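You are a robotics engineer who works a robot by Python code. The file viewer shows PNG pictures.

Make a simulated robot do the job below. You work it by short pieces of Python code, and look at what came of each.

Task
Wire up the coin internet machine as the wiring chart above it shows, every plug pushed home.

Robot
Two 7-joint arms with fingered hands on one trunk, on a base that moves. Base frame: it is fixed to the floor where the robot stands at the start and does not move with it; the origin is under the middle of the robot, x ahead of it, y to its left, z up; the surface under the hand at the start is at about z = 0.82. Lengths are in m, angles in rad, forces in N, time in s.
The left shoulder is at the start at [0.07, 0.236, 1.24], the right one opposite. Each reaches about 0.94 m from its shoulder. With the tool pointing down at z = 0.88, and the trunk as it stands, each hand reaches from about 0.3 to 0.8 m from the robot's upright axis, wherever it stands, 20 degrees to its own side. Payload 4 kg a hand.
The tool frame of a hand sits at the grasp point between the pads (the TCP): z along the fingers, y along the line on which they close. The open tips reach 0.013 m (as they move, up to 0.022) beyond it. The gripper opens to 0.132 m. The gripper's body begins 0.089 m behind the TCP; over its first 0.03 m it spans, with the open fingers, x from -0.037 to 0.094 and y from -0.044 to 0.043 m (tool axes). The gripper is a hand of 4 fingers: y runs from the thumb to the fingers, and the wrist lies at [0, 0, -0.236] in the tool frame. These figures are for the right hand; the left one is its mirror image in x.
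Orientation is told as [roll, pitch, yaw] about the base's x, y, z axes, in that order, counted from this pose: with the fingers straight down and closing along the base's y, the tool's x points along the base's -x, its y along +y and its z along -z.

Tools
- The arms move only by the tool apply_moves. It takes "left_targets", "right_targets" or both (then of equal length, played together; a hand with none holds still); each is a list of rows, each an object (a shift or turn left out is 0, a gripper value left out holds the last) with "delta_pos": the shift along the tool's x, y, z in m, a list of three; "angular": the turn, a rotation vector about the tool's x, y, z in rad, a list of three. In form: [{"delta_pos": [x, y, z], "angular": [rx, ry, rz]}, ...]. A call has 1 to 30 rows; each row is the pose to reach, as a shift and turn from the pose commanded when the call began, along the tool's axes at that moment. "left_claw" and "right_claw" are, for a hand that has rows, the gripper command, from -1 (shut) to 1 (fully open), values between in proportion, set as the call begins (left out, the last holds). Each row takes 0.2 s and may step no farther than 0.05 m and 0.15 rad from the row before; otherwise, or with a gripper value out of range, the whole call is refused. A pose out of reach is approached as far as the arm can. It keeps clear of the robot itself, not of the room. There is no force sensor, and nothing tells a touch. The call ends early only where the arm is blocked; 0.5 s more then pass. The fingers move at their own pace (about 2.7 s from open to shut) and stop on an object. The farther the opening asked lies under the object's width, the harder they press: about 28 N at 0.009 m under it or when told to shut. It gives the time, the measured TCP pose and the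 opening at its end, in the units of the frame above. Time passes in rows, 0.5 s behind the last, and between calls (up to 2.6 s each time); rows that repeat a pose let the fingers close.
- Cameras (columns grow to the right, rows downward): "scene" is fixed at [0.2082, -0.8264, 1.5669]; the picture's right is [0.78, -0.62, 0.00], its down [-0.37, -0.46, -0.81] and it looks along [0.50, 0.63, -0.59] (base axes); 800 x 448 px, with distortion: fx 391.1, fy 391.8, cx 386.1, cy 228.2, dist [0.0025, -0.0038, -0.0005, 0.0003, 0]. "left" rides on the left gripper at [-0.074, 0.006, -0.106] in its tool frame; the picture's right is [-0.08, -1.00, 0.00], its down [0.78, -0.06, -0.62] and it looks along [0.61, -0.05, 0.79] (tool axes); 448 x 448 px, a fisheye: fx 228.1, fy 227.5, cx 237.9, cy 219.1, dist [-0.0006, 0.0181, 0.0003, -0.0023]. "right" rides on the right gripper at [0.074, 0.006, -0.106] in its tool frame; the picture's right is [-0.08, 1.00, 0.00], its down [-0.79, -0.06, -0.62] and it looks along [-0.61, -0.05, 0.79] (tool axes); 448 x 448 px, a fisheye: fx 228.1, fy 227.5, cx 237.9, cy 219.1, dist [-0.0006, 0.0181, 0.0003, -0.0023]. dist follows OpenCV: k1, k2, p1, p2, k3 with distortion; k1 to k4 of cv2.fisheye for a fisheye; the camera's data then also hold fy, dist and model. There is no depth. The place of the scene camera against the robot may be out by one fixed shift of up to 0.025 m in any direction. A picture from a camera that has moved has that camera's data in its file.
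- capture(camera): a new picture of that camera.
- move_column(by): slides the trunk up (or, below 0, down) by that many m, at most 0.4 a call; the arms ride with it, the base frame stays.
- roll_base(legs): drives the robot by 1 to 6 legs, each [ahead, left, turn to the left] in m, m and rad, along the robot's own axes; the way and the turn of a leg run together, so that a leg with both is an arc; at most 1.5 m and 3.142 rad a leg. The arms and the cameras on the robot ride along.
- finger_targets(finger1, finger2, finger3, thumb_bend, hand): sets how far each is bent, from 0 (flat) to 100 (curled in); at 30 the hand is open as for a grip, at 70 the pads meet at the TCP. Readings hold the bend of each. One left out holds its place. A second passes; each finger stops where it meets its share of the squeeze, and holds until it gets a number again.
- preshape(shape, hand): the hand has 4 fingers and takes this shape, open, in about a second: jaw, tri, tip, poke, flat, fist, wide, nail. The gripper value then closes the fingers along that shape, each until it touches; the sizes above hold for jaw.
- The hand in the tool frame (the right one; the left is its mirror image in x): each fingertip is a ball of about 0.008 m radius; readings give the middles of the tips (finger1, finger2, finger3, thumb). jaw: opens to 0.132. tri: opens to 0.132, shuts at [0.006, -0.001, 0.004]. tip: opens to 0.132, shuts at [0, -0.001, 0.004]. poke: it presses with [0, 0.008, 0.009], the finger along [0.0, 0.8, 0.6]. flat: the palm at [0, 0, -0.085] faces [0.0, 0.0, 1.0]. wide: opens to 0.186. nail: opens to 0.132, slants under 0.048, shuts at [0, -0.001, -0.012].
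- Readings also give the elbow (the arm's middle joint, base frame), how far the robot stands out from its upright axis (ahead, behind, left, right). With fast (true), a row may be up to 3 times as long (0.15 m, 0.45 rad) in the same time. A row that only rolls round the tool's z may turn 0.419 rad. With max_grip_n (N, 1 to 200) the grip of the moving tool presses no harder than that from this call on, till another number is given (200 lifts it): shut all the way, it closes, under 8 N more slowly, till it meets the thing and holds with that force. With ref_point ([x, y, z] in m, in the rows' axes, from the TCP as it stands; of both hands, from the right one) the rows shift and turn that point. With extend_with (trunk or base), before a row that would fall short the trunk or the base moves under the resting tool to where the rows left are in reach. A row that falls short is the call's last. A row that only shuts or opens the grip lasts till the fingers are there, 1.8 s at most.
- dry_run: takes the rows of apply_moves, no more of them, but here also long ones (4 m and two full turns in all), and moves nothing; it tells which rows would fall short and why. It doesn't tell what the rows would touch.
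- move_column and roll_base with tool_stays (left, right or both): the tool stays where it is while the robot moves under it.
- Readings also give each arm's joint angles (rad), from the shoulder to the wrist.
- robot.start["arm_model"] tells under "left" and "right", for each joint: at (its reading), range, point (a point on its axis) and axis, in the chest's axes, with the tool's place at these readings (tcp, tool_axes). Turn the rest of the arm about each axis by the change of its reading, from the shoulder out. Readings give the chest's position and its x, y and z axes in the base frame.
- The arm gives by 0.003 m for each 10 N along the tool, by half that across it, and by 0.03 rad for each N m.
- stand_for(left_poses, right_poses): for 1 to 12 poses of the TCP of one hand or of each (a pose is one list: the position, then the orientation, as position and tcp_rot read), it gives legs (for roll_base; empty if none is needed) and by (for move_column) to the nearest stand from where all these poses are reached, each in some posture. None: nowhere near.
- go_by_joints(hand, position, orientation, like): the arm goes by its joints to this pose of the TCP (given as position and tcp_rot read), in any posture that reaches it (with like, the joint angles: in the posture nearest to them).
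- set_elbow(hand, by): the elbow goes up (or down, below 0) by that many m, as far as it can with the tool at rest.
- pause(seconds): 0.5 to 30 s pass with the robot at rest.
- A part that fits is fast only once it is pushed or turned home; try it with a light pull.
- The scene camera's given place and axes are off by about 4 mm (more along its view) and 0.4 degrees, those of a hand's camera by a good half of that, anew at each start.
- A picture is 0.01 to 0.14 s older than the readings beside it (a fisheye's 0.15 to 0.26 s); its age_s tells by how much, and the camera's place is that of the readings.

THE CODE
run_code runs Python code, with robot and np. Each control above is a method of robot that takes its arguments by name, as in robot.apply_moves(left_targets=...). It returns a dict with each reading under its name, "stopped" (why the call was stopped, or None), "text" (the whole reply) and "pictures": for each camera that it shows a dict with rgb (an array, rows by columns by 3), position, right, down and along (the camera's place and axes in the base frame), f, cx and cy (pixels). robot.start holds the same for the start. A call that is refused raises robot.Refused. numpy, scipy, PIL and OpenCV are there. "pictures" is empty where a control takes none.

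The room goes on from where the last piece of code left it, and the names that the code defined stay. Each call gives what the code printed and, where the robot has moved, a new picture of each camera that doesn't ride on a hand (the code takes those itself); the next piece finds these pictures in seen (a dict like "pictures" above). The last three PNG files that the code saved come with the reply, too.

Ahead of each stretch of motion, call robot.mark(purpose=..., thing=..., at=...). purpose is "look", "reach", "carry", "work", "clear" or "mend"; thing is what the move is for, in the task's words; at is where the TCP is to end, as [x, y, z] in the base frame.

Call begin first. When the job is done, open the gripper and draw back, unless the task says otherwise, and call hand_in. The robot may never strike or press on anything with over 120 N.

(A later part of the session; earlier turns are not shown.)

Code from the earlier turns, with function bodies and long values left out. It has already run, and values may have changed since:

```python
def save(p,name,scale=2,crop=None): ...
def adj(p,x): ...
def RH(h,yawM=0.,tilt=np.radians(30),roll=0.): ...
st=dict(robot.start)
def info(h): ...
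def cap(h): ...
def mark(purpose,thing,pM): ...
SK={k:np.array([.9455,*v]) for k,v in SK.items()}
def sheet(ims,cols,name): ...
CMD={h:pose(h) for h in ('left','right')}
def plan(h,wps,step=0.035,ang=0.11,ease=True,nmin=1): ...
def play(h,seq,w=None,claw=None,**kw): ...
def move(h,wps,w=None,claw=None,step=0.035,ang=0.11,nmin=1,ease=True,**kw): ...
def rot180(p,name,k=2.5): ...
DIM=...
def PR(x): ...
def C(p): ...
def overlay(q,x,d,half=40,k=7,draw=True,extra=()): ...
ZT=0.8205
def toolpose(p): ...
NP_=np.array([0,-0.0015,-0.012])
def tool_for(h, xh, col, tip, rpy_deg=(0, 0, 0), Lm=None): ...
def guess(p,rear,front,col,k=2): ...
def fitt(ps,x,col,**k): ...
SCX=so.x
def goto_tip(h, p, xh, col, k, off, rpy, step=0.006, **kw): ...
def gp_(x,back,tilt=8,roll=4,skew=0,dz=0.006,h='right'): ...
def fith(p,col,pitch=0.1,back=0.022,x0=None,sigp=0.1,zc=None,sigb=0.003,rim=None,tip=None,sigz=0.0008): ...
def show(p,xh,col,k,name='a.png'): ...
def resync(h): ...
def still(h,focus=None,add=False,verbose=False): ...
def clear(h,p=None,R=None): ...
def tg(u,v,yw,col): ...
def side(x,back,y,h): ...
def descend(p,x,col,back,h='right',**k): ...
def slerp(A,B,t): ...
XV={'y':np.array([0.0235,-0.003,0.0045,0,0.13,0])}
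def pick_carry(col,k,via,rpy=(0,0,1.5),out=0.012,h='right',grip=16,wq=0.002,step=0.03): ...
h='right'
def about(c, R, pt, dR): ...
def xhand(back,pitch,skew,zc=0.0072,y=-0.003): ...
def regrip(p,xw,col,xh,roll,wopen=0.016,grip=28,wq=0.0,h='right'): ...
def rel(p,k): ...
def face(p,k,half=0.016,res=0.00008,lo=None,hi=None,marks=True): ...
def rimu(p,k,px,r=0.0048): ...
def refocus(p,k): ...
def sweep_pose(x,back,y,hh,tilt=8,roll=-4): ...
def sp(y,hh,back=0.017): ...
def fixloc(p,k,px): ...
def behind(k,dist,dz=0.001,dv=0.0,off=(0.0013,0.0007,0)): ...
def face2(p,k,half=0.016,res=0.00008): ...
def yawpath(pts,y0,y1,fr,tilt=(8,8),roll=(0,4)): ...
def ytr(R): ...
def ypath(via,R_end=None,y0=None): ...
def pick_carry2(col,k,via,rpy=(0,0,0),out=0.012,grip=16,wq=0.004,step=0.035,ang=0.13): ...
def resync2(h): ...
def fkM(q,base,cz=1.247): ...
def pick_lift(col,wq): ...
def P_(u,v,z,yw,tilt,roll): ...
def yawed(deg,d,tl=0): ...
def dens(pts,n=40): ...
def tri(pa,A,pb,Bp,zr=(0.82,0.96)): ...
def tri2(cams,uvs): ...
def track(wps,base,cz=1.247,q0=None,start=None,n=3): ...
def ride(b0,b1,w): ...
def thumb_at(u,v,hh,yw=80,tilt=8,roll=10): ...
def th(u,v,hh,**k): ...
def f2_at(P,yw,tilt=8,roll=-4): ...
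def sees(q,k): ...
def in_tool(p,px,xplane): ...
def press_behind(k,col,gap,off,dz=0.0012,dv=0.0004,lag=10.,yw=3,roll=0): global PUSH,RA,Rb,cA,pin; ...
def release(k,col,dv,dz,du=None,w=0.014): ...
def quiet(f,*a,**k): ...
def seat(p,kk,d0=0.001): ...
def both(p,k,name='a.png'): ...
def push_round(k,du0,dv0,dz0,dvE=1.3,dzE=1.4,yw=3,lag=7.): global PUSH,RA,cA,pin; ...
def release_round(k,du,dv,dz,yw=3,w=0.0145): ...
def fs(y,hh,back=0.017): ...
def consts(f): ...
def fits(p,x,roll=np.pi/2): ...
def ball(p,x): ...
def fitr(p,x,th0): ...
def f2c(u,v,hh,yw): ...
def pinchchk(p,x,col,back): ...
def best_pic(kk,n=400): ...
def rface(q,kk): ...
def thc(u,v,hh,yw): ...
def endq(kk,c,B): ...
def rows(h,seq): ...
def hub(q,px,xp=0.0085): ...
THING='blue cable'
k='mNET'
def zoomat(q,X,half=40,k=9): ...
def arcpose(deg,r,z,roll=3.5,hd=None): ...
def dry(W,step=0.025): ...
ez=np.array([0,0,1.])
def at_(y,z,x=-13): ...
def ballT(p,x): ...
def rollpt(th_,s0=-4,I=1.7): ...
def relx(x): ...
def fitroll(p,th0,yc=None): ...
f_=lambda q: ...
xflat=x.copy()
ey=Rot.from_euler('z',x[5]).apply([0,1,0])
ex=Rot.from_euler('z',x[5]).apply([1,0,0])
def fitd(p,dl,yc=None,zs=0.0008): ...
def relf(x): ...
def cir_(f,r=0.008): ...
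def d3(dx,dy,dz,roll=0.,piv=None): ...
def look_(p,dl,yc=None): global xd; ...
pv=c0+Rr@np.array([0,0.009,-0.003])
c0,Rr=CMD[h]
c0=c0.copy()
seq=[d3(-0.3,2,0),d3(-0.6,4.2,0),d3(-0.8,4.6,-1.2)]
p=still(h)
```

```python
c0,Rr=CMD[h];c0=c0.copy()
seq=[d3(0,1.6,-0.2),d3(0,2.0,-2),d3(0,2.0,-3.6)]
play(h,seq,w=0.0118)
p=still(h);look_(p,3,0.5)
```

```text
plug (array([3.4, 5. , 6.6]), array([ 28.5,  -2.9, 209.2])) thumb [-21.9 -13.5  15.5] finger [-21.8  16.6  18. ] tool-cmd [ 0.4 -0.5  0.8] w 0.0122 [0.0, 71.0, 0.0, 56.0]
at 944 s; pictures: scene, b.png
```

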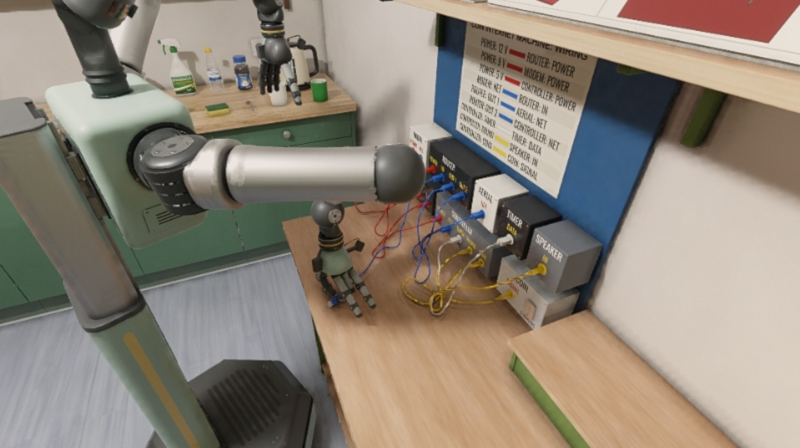

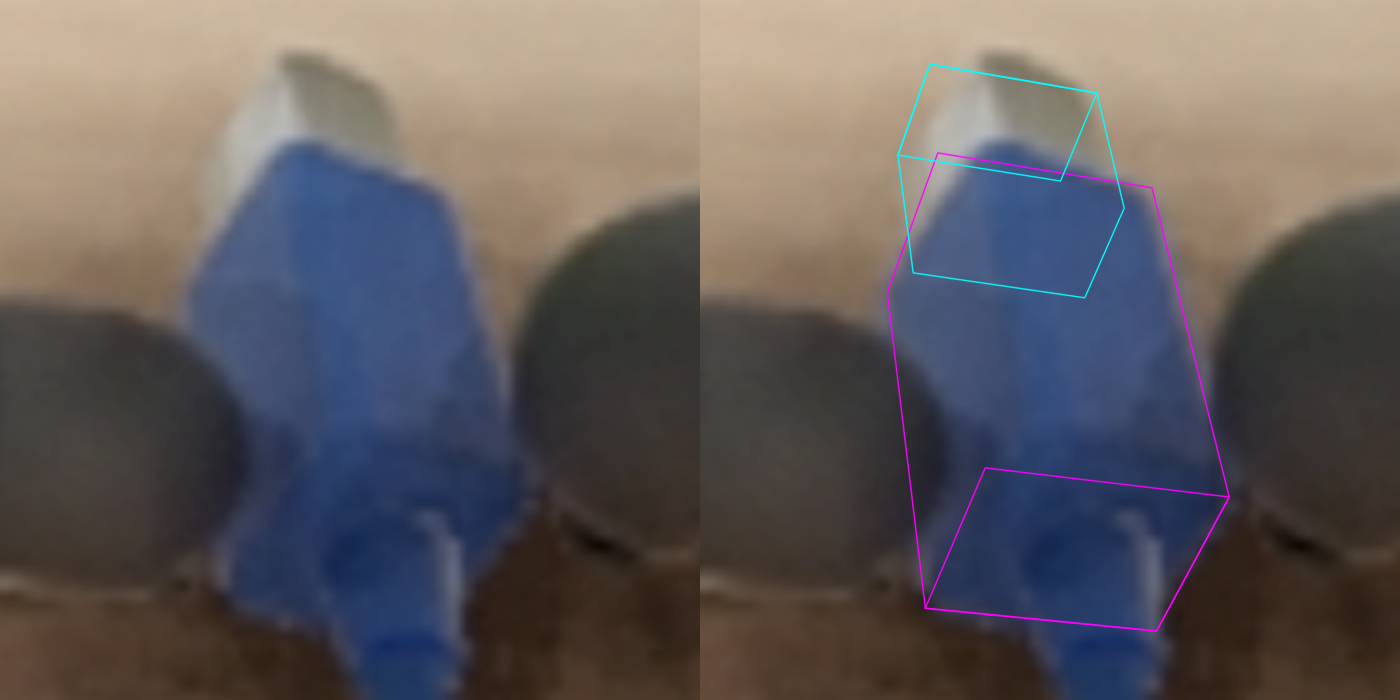

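```python
p=still(h)
best=[]
for dl in (40,50,60):
    xd=fitd(p,dl,4.0);print(dl,relf(xd))
look_(p,48,4.0);rot180(p,'a.png',2)
print(st['right_fingertips'])
```

```text
40 (array([-0.6,  2.8,  9.4]), array([ 39.8,   0.9, 203.2]))
50 (array([-0.6,  2.8,  9.4]), array([ 39.4,   0.9, 203.3]))
60 (array([-0.7,  2.8,  9.4]), array([ 39.7,   0.9, 203.2]))
plug (array([-0.6,  2.8,  9.4]), array([ 39.5,   0.9, 203.3])) thumb [-22.  -14.5  13.6] finger [-21.3  15.7  18.7] tool-cmd [-0.1 -0.4  0.8] w 0.0122 [0.0, 72.0, 0.0, 56.0]
[[0.0232, 0.103, -0.0113], [-0.0005, 0.0145, -0.011], [-0.0225, 0.1028, -0.0119], [0.0001, -0.0161, -0.0112]]
at 946 s; pictures: scene, b.png, a.png
```

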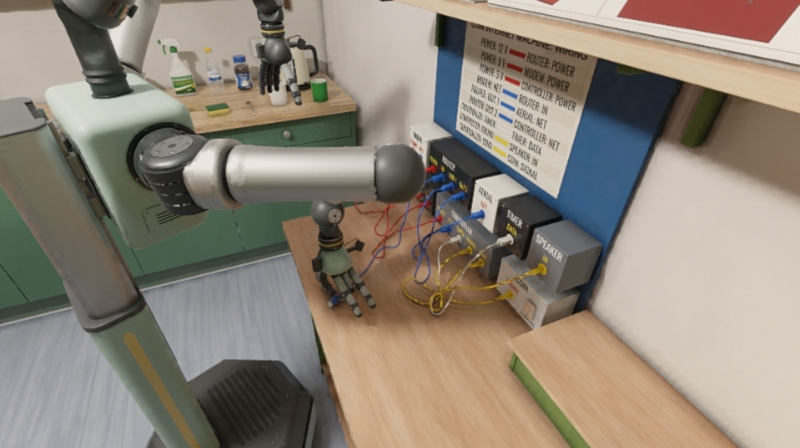

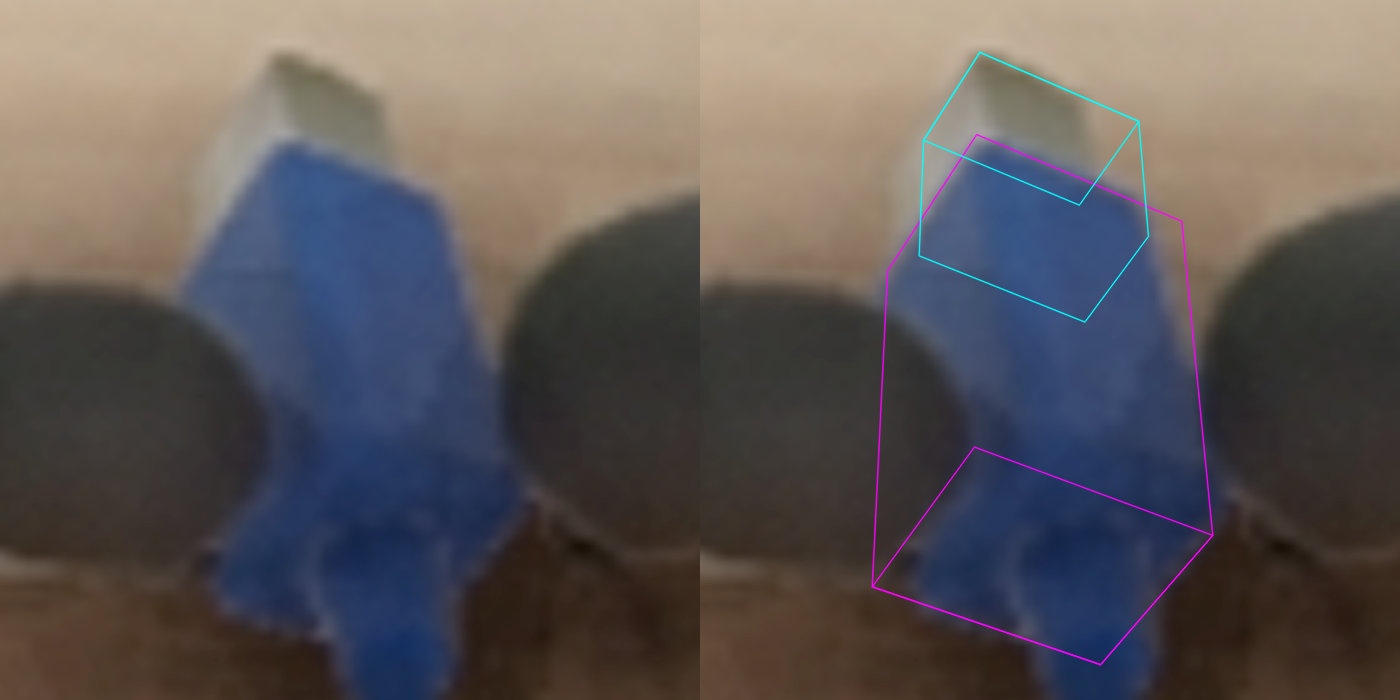

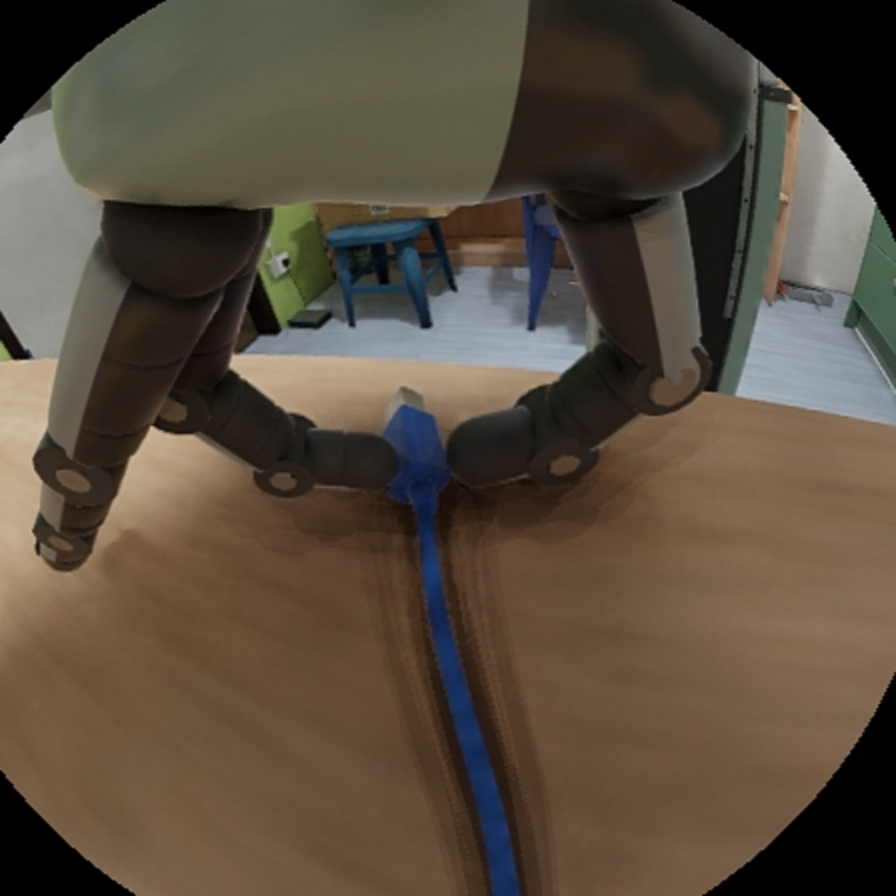

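```python
xs_=[]
for dl in (-30,-45,-55):
    xd=fitd(p,dl,3.0);print(dl,relf(xd));xs_.append(xd)
sheet([overlay(C(p),x_,DIM['b'],half=30,k=8) for x_ in xs_],3,'b.png')
ps_=adj(cap('scene'),SCX);save(ps_['rgb'][160:320,300:480].copy(),'a.png',5)
```

```text
-30 (array([3.1, 4.9, 6.6]), array([-49. ,  -2.8, 210.7]))
-45 (array([2.9, 4.9, 6.8]), array([-48.9,  -2.5, 210.8]))
-55 (array([2.9, 4.9, 6.8]), array([-49.1,  -2.6, 210.7]))
at 946 s; pictures: b.png, a.png
```

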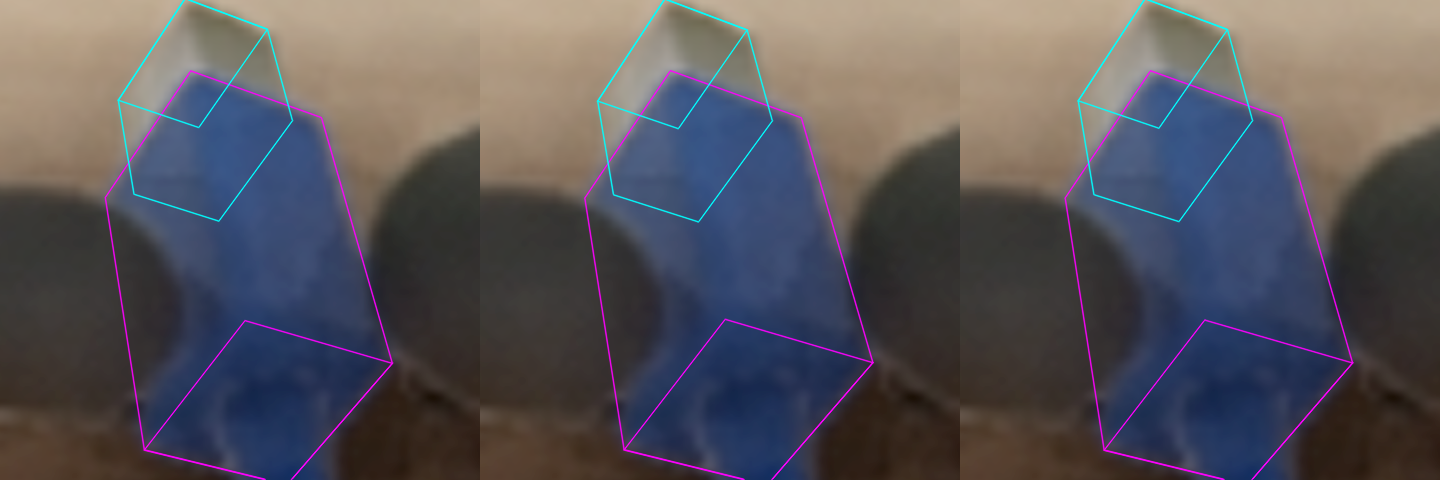

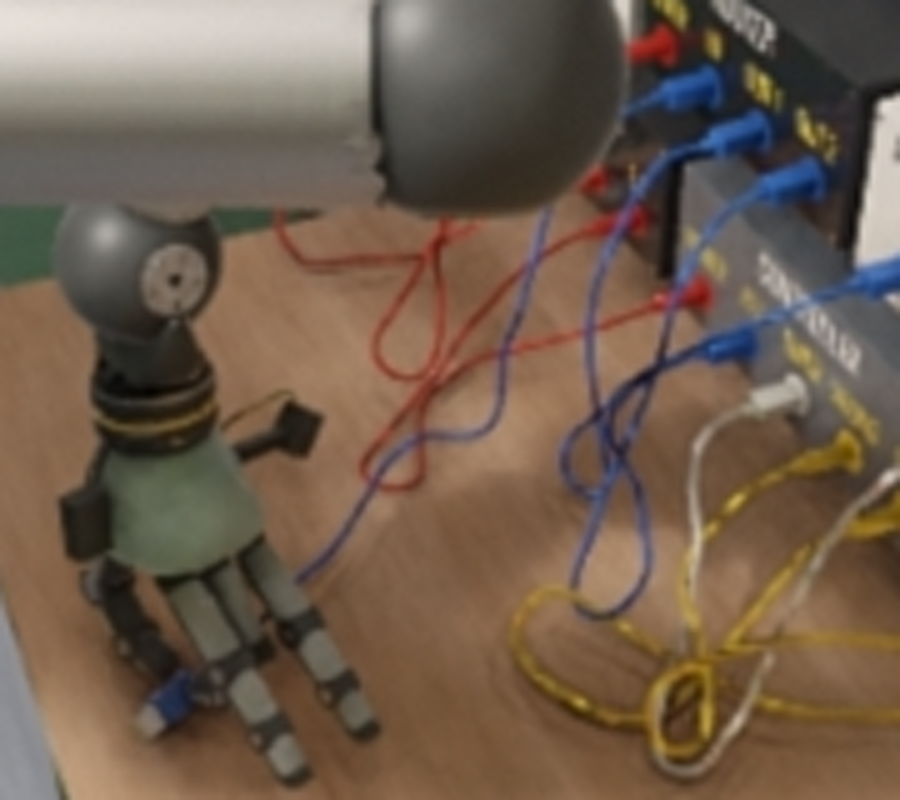

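```python
c0,Rr=CMD[h];c0=c0.copy()
dirn=np.array([0.907,0.139,0])-np.r_[c0[:2],0];dirn/=np.linalg.norm(dirn);print(dirn,-ex)
tg=c0-ex*0.045
mark('mend',THING,tg);move(h,[(tg,Rr)],step=0.009)
xflat[:3]-=ex*0.045
p=still(h);look_(p,-49,3.0);rot180(p,'c.png',1.5)
ps_=adj(cap('scene'),SCX);save(ps_['rgb'][160:320,300:480].copy(),'a.png',5)
```

```text
[0.9027 0.4302 0.    ] [ 0.8963  0.4435 -0.    ]
plug (array([-6. ,  1.8,  9. ]), array([-89.9,  -0.1, 215.8])) thumb [-24.1 -14.9  14.7] finger [-23.1  13.1  17.3] tool-cmd [ 0.5  1.  -0.1] w 0.0109 [0.0, 72.0, 0.0, 56.0]
at 948 s; pictures: scene, b.png, c.png, a.png
```

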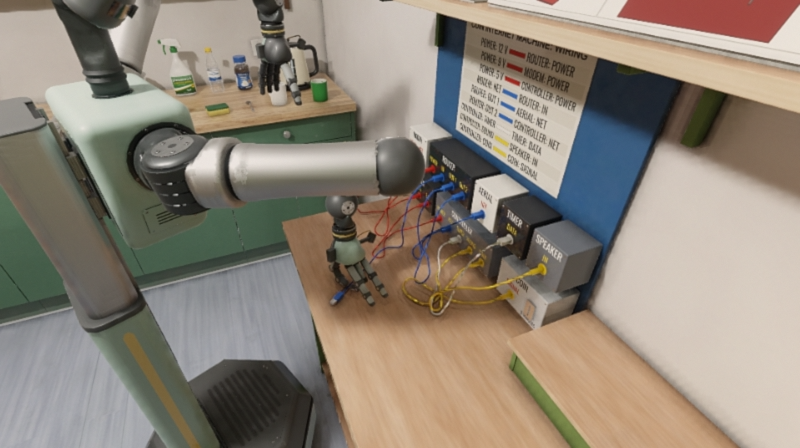

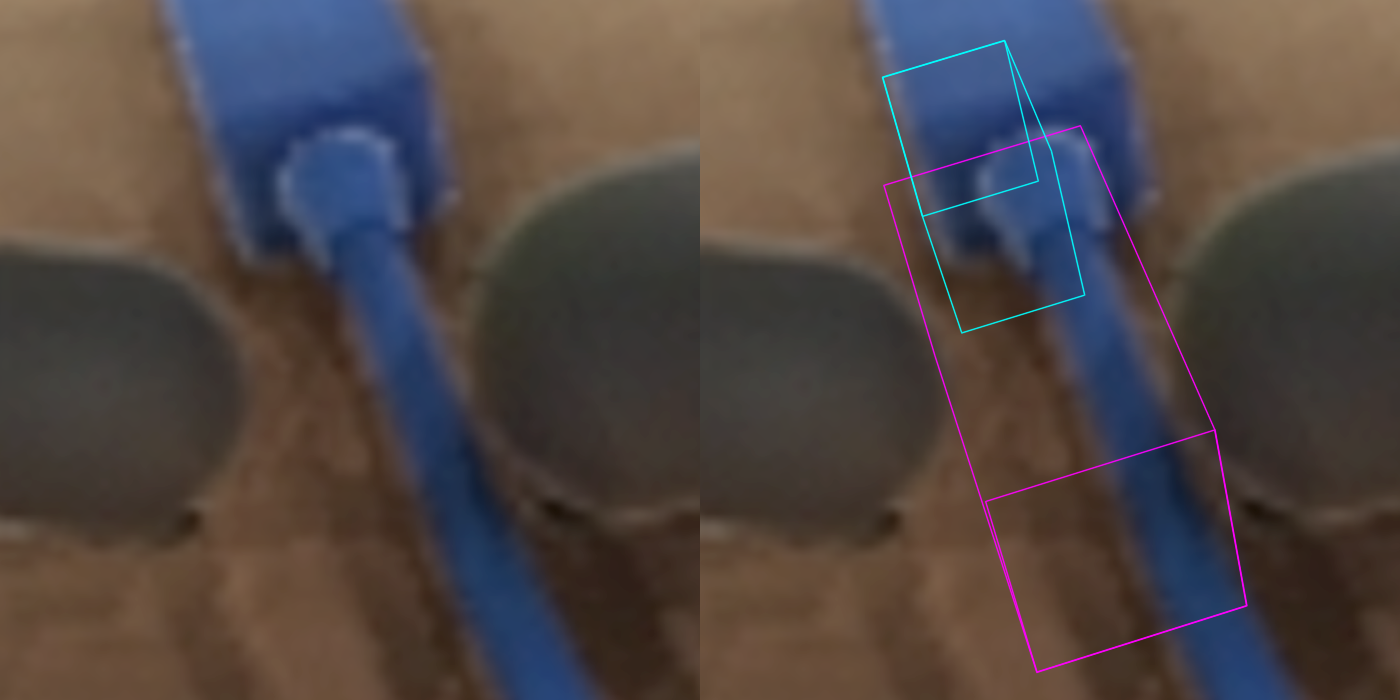

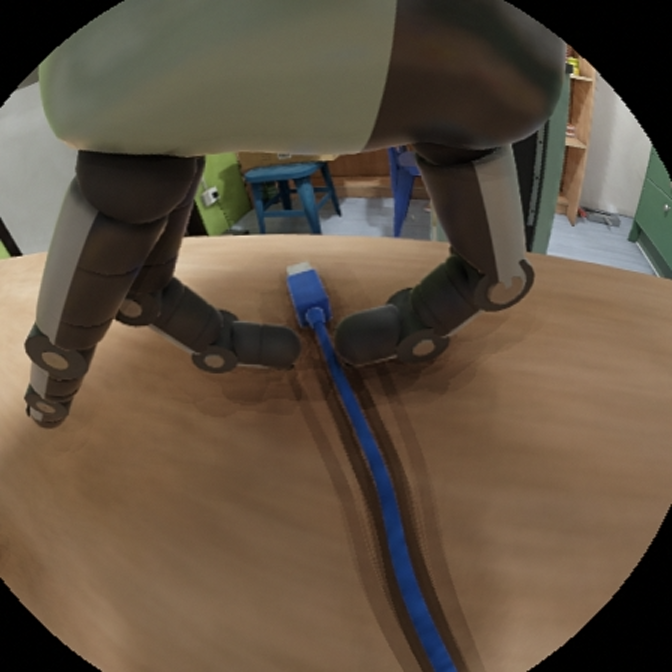

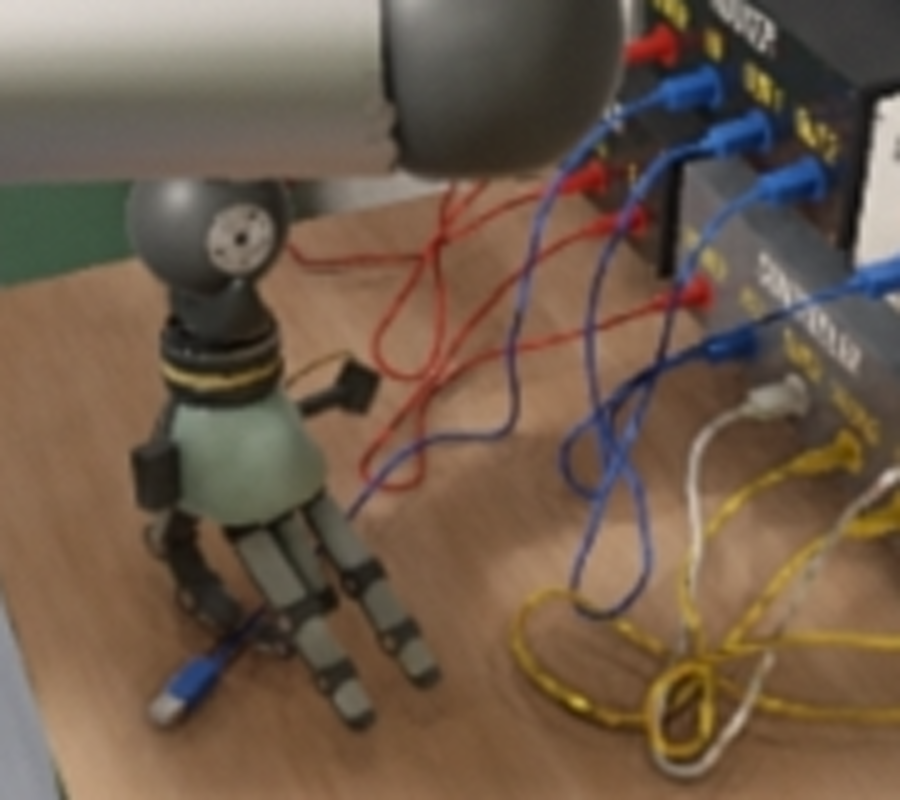

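```python
x0=guess(p,(418,416),(402,365),'b');print(x0)
xf=fitt([p],x0,'b');xf=fitt([p],xf,'b')
x1=x0.copy();x1[3]=np.pi/2;x1[2]=ZT+0.0074;x1=fits(p,x1);x1=fits(p,x1)
sheet([overlay(C(p),xf,DIM['b'],half=26,k=9,draw=False),overlay(C(p),xf,DIM['b'],half=26,k=9),overlay(C(p),x1,DIM['b'],half=26,k=9)],3,'b.png');print(np.degrees(xf[5]),np.degrees(x1[5]))
```

```text
[ 0.556  -0.0286  0.8265  0.      0.     -2.571 ]
fit [ 0.5604 -0.0268  0.8266  0.008   0.0036 -2.5369] sd [0.0004 0.0002 0.0003 0.0078 0.0048 0.0063] n [108] {}
fit [ 0.5605 -0.0268  0.8266  0.0072  0.0035 -2.5371] sd [0.0004 0.0002 0.0003 0.0078 0.0048 0.0062] n [109] {}
fit [ 0.5646 -0.0253  0.828   1.5912  0.0015 -2.4693] sd [0.0004 0.0003 0.0003 0.0085 0.005  0.0071] n [91] {}
fit [ 0.5647 -0.0253  0.8281  1.5922  0.0017 -2.4701] sd [0.0004 0.0003 0.0003 0.0084 0.005  0.0071] n [91] {}
-145.36237185417912 -141.52642963976766
at 948 s; pictures: b.png
```

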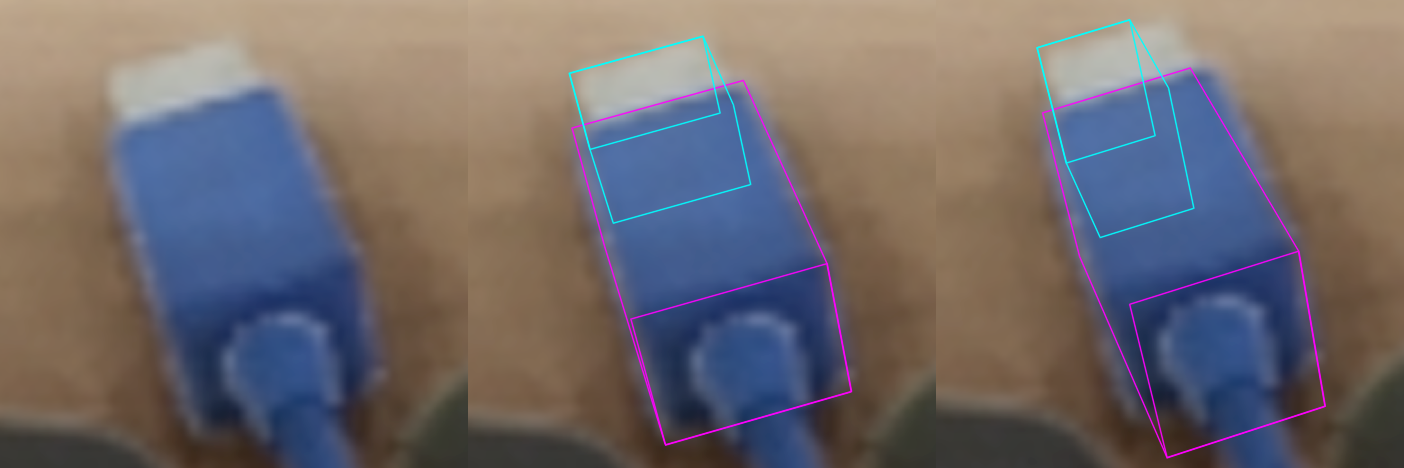

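```python
x=xf.copy();off=toolpose(p)[0]-CMD[h][0];c0,Rr=CMD[h];c0=c0.copy()
g,Rg=gp_(x,0.0236,roll=3,skew=-1,dz=0.007);g[:2]-=off[:2]
e_=np.array([np.cos(x[5]),np.sin(x[5]),0])
W2=[(g-e_*0.016+[0,0,0.012],slerp(Rr,Rg,0.6)),(g+[0,0,0.011],Rg)]
print(dry(W2+[(g,Rg)],0.01),(W2[0][0]-c0)*1000);assert dry(W2+[(g,Rg)],0.01).startswith('every')
mark('reach',THING,g)
play(h,[(c0+[0,0,0.001],Rr)]+plan(h,W2,0.008,0.06,False,1),w=0.024)
p=still(h);x=fitt([p],x,'b');x=fitt([p],x,'b');print(np.degrees(x[5]))
rot180(p,'a.png',2)
sheet([overlay(C(p),x,DIM['b'],half=40,k=8,draw=dr) for dr in (False,True)],2,'b.png');info(h)
```

```text
every row is in reach [-12.9011  -3.9693   2.5516]
fit [ 0.5585 -0.0265  0.8269  0.003   0.0037 -2.5487] sd [0.0003 0.0002 0.0002 0.0084 0.0049 0.0057] n [126] {}
fit [ 0.5585 -0.0265  0.8269  0.0029  0.0036 -2.549 ] sd [0.0003 0.0002 0.0002 0.0084 0.0049 0.0057] n [126] {}
-146.04564193642005
right t 949.7 M [ 0.5788 -0.0153  0.8275] rpy [ 0.052  -0.137  -2.5658] w 0.0229 bend [0.0, 68.0, 0.0, 51.0] q [ 1.72  1.02 -2.17  2.32 -1.28 -0.17 -2.1 ] elb [ 0.6197 -0.2375  1.2495]
at 950 s; pictures: scene, a.png, b.png
```

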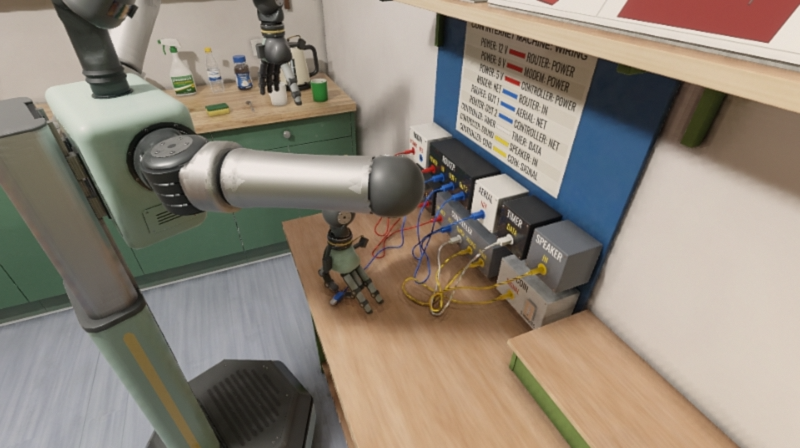

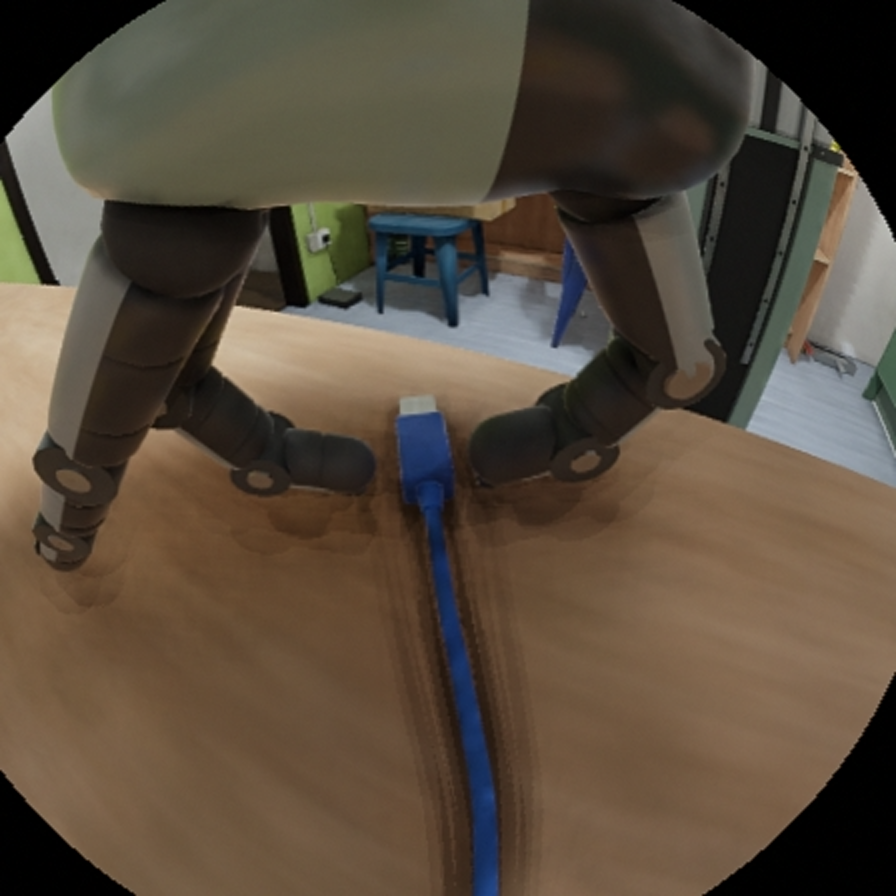

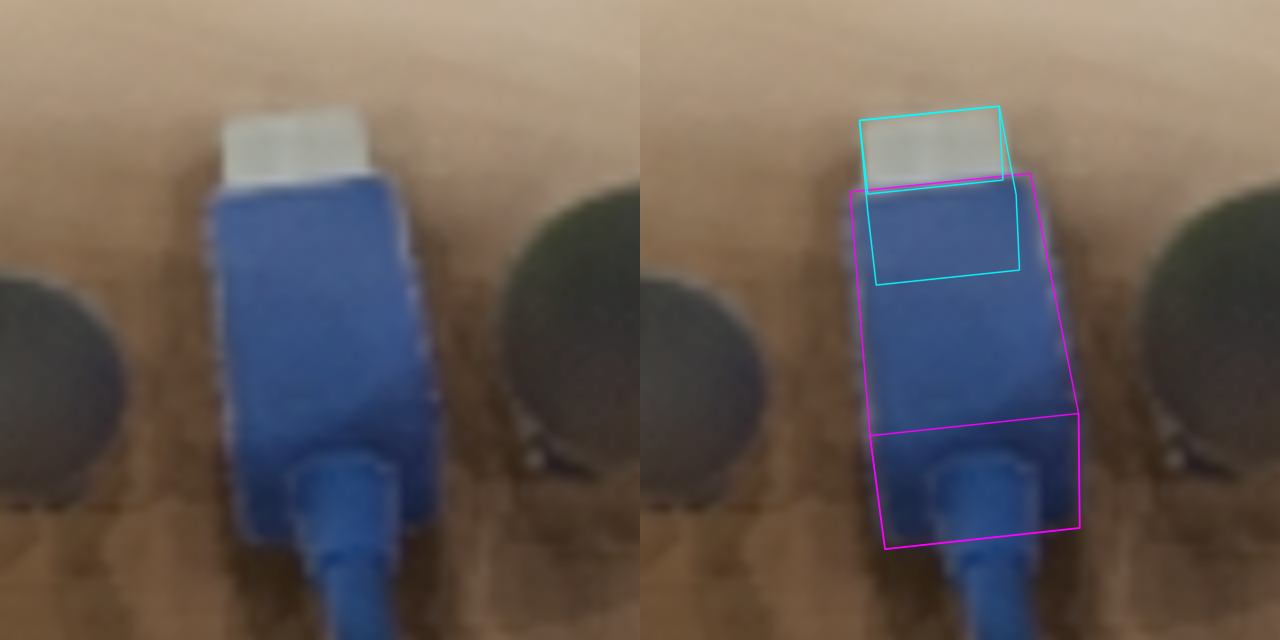

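```python
off=toolpose(p)[0]-CMD[h][0];print(off*1000)
g,Rg=gp_(x,0.0234,roll=3,skew=-0.5,dz=0.007);g[:2]-=off[:2]
mark('reach',THING,g);move(h,[(g,Rg)],step=0.006)
p=still(h);tp,tR=toolpose(p);x=fitt([p],x,'b');c_=x[:3]+PR(x)@[-0.0236,0,0];dd=PR(x).T@(tp+tR@NP_-c_)*1000
print('pinch-plug mm',dd.round(1),'tips h',[float(round((tp+tR@t)[2]-ZT,4)) for t in np.array(st[h+'_fingertips'])],((tp-CMD[h][0])*1000).round(1))
rot180(p,'a.png',2)
if abs(dd[0])<1.6 and abs(dd[1])<2.5:
    play(h,[CMD[h]],w=0.004,max_grip_n=5);print('shut',st[h+'_grip_width'])
    pt,Rt=tool_for(h,XV['b'],'b',SK[k]-[0.012,0,0],(0,0,3));pt=pt-[0.001,0.0005,0]
    mark('carry',THING,pt)
    W1=[(g+[0,0,0.016],Rg),(np.array([0.59,0.02,0.872]),RH(h,np.radians(176),np.radians(8),np.radians(3)))]
    seq=plan(h,W1[:1],0.008,0.1,False,1);sv=CMD[h];CMD[h]=seq[-1];seq+=plan(h,W1[1:],0.025,0.12,True,1);CMD[h]=sv
    o=robot.dry_run(right_targets=rows(h,seq));print(o['text'][:30]);assert o['text'].startswith('every')
    play(h,seq);print('lifted',st[h+'_grip_width']);info(h)
    p=cap(h);rot180(p,'b.png',2)
```

```text
[-0.0041  1.4912  0.694 ]
fit [ 0.5585 -0.0271  0.8268 -0.0017  0.0042 -2.5476] sd [0.0003 0.0002 0.0002 0.0081 0.0048 0.0054] n [131] {}
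pinch-plug mm [0.6 0.3 2.4] tips h [0.01, 0.0083, 0.0168, 0.009] [-0.2  0.5  1.8]
shut 0.0117
every row is in reach
right fi
lifted 0.0107
right t 955.1 M [0.5899 0.0206 0.8715] rpy [ 0.052  -0.14    3.0622] w 0.0107 bend [12.0, 73.0, 15.0, 55.0] q [ 1.81  1.02 -2.08  2.32 -1.3   0.04 -1.45] elb [ 0.6157 -0.2367  1.2733]
at 955 s; pictures: scene, a.png, b.png
```

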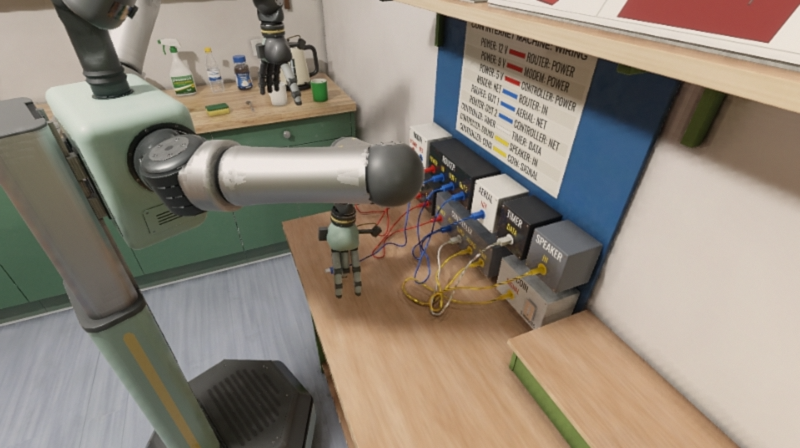

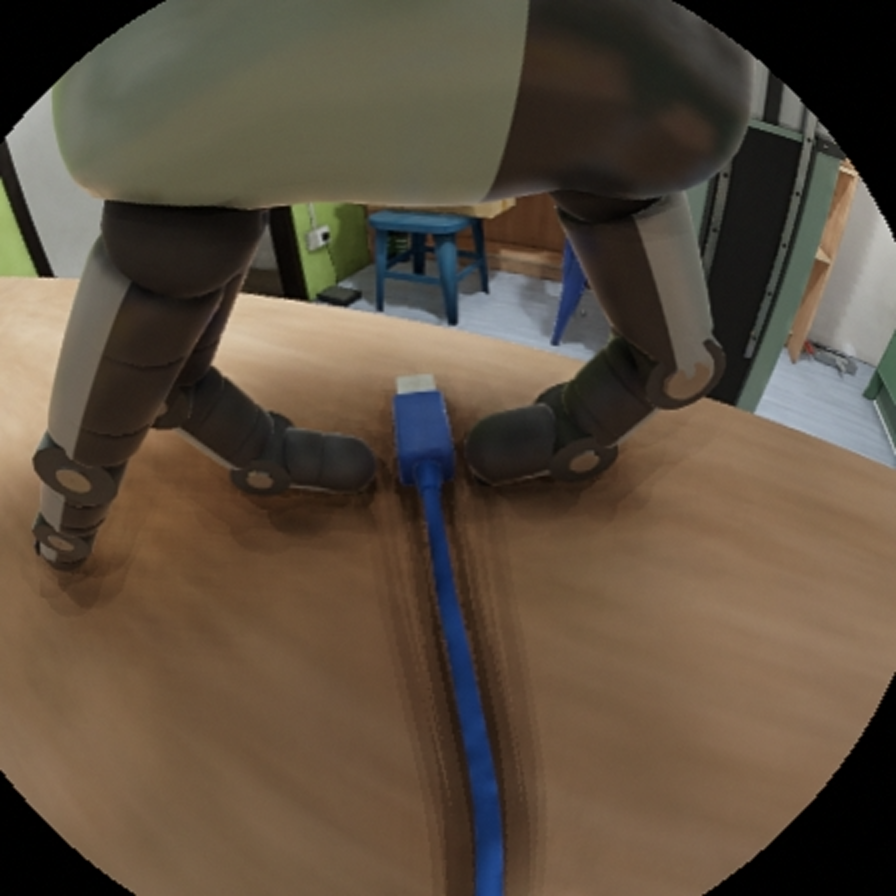

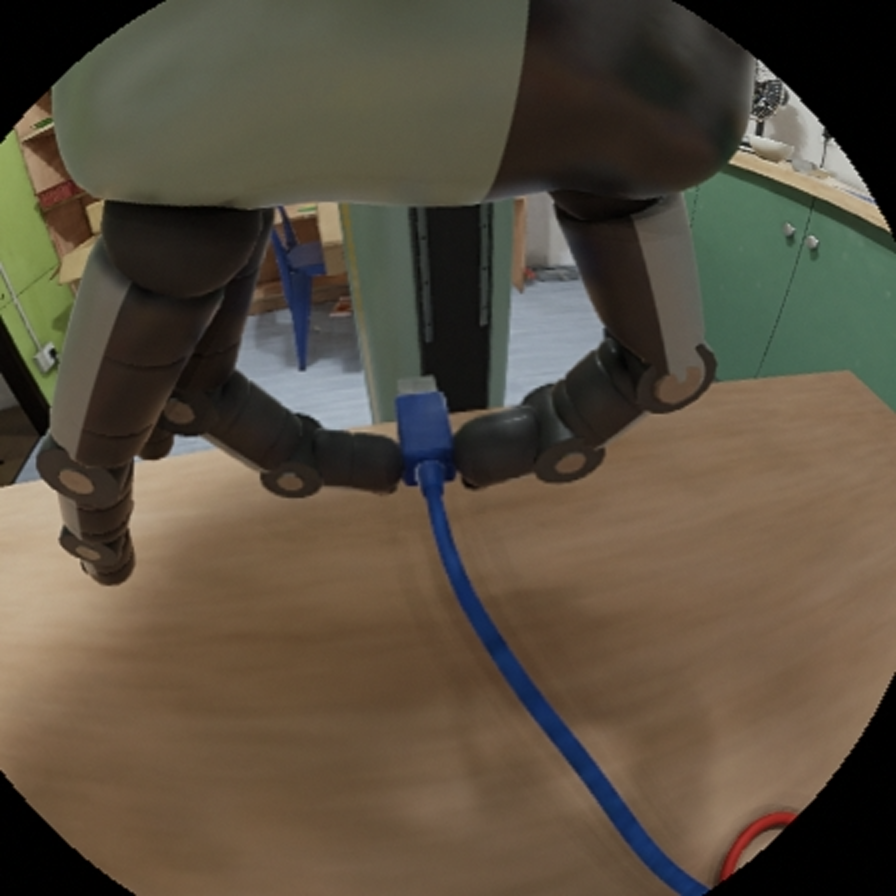

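```python
via_=[(0.615,0.11,0.935,130),(0.68,0.205,0.99,80),(0.775,0.26,1.015,32),(0.85,0.274,1.012,8)]
W=ypath(via_,Rt)+[(pt,Rt)]
seq=plan(h,W,0.035,0.13)
o=robot.dry_run(right_targets=rows(h,seq));print(len(seq),o['text'][:200]);assert o['text'].startswith('every')
mark('carry',THING,pt)
play(h,seq,w=0.004,max_grip_n=16);info(h)
p=still(h,k,add=True,verbose=True);rot180(p,'b.png',2)
xh=fith(p,'b',0.157,0.0236,x0=XV['b']);show(p,xh,'b',k)
```

```text
29 every row is in reach
right fingertips at the last pose, as now bent (base frame): [[0.935, 0.119, 1.003], [0.938, 0.036, 1.01], [0.978, 0.107, 1.01], [0.931, 0.008, 1.011]]
right t 961.9 M [0.8952 0.2783 0.9987] rpy [ 0.053  -0.158   0.0412] w 0.0095 bend [27.0, 73.0, 26.0, 55.0] q [ 1.88  0.18 -2.07  0.97 -1.25  0.38  1.14] elb [0.6539 0.0433 1.3352]
rings [] n [0. 0. 0. 0. 0. 0.]
in hand [ 0.0244 -0.0022  0.0044] deg [-3.6  7.5  0.9] sd deg [1.  0.8 0.5] back 0.0246 z at pinch 0.0076 (0.0073) n 94
tip-socket mm [-11.    1.6  -0.2] plug deg [-0.7 -1.6  3.6] tool-cmd mm [ 1.1  1.7 -0.5]
at 963 s; pictures: scene, b.png, a.png
```

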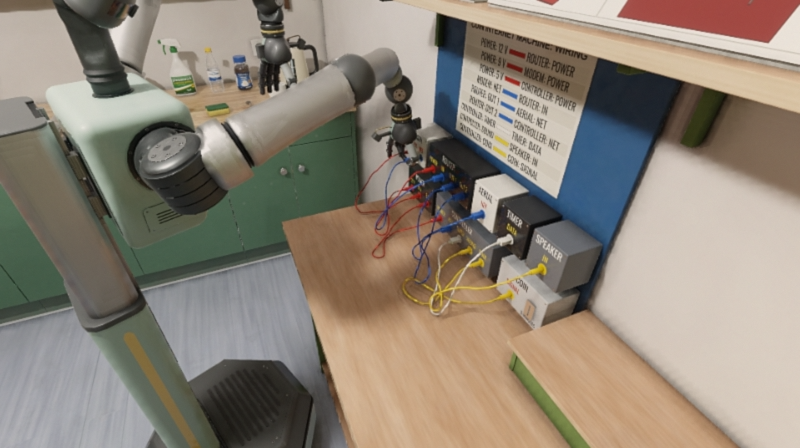

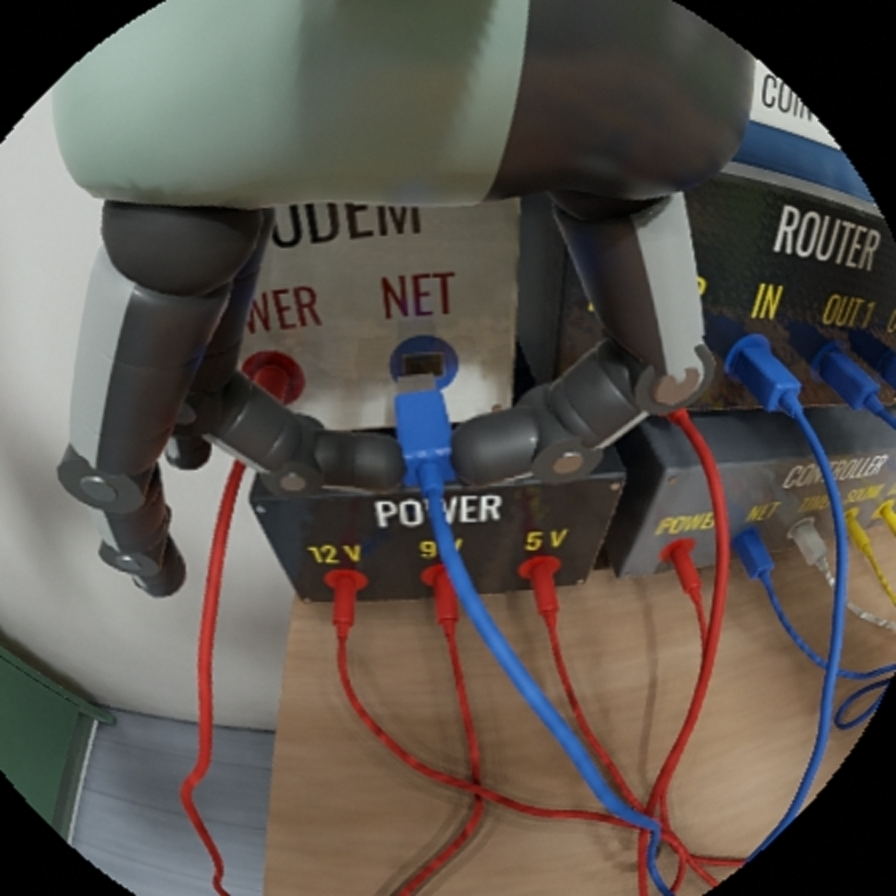

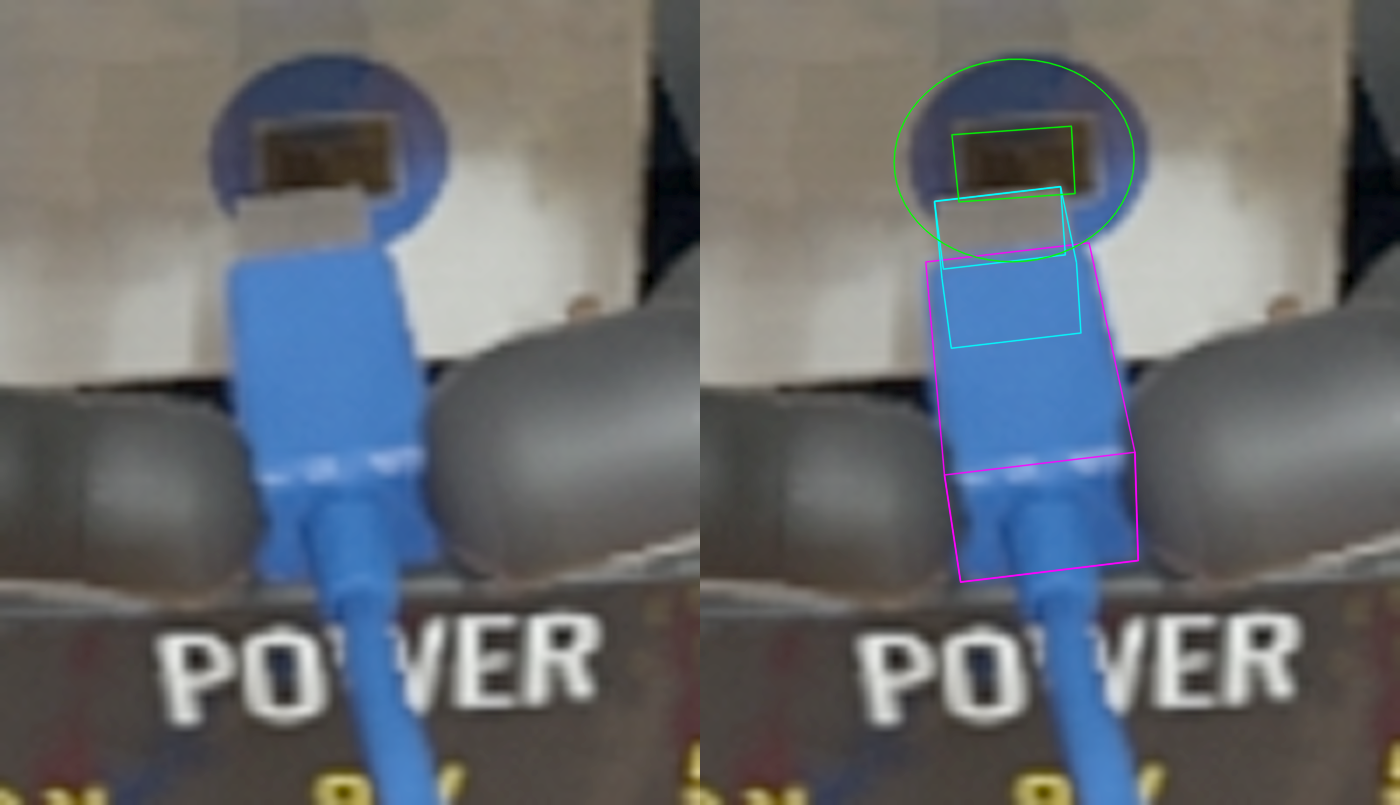

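```python
fixloc(p,k,(329.5,158));show(p,xh,'b',k,'b.png')
mark('carry',THING,CMD[h][0]+[0.009,0,0])
goto_tip(h,p,xh,'b',k,[-0.0022,0,0],(0,0,1.5))
p=still(h,k,verbose=True);xh=fith(p,'b',0.14,0.0244,x0=xh);show(p,xh,'b',k);print(clear(h,*toolpose(p)))
```

```text
tip-socket mm [-11.3   3.2  -0.6] plug deg [-0.6 -1.6  3.7] tool-cmd mm [ 0.8  3.2 -0.9]
rings [('mNET', 55, 0.012)] n [ 0.0003  0.0013  0.0001  0.0006 -0.0004  0.001 ]
in hand [ 0.0245 -0.0024  0.0045] deg [-4.1  7.   0.4] sd deg [1.1 0.9 0.6] back 0.0247 z at pinch 0.0075 (0.0073) n 92
tip-socket mm [-1.7 -1.2  0.5] plug deg [-0.5 -0.3  1.1] tool-cmd mm [ 1.2  2.2 -0.5]
[52.6 30.8  6.8 30.6]
at 964 s; pictures: scene, b.png, a.png
```

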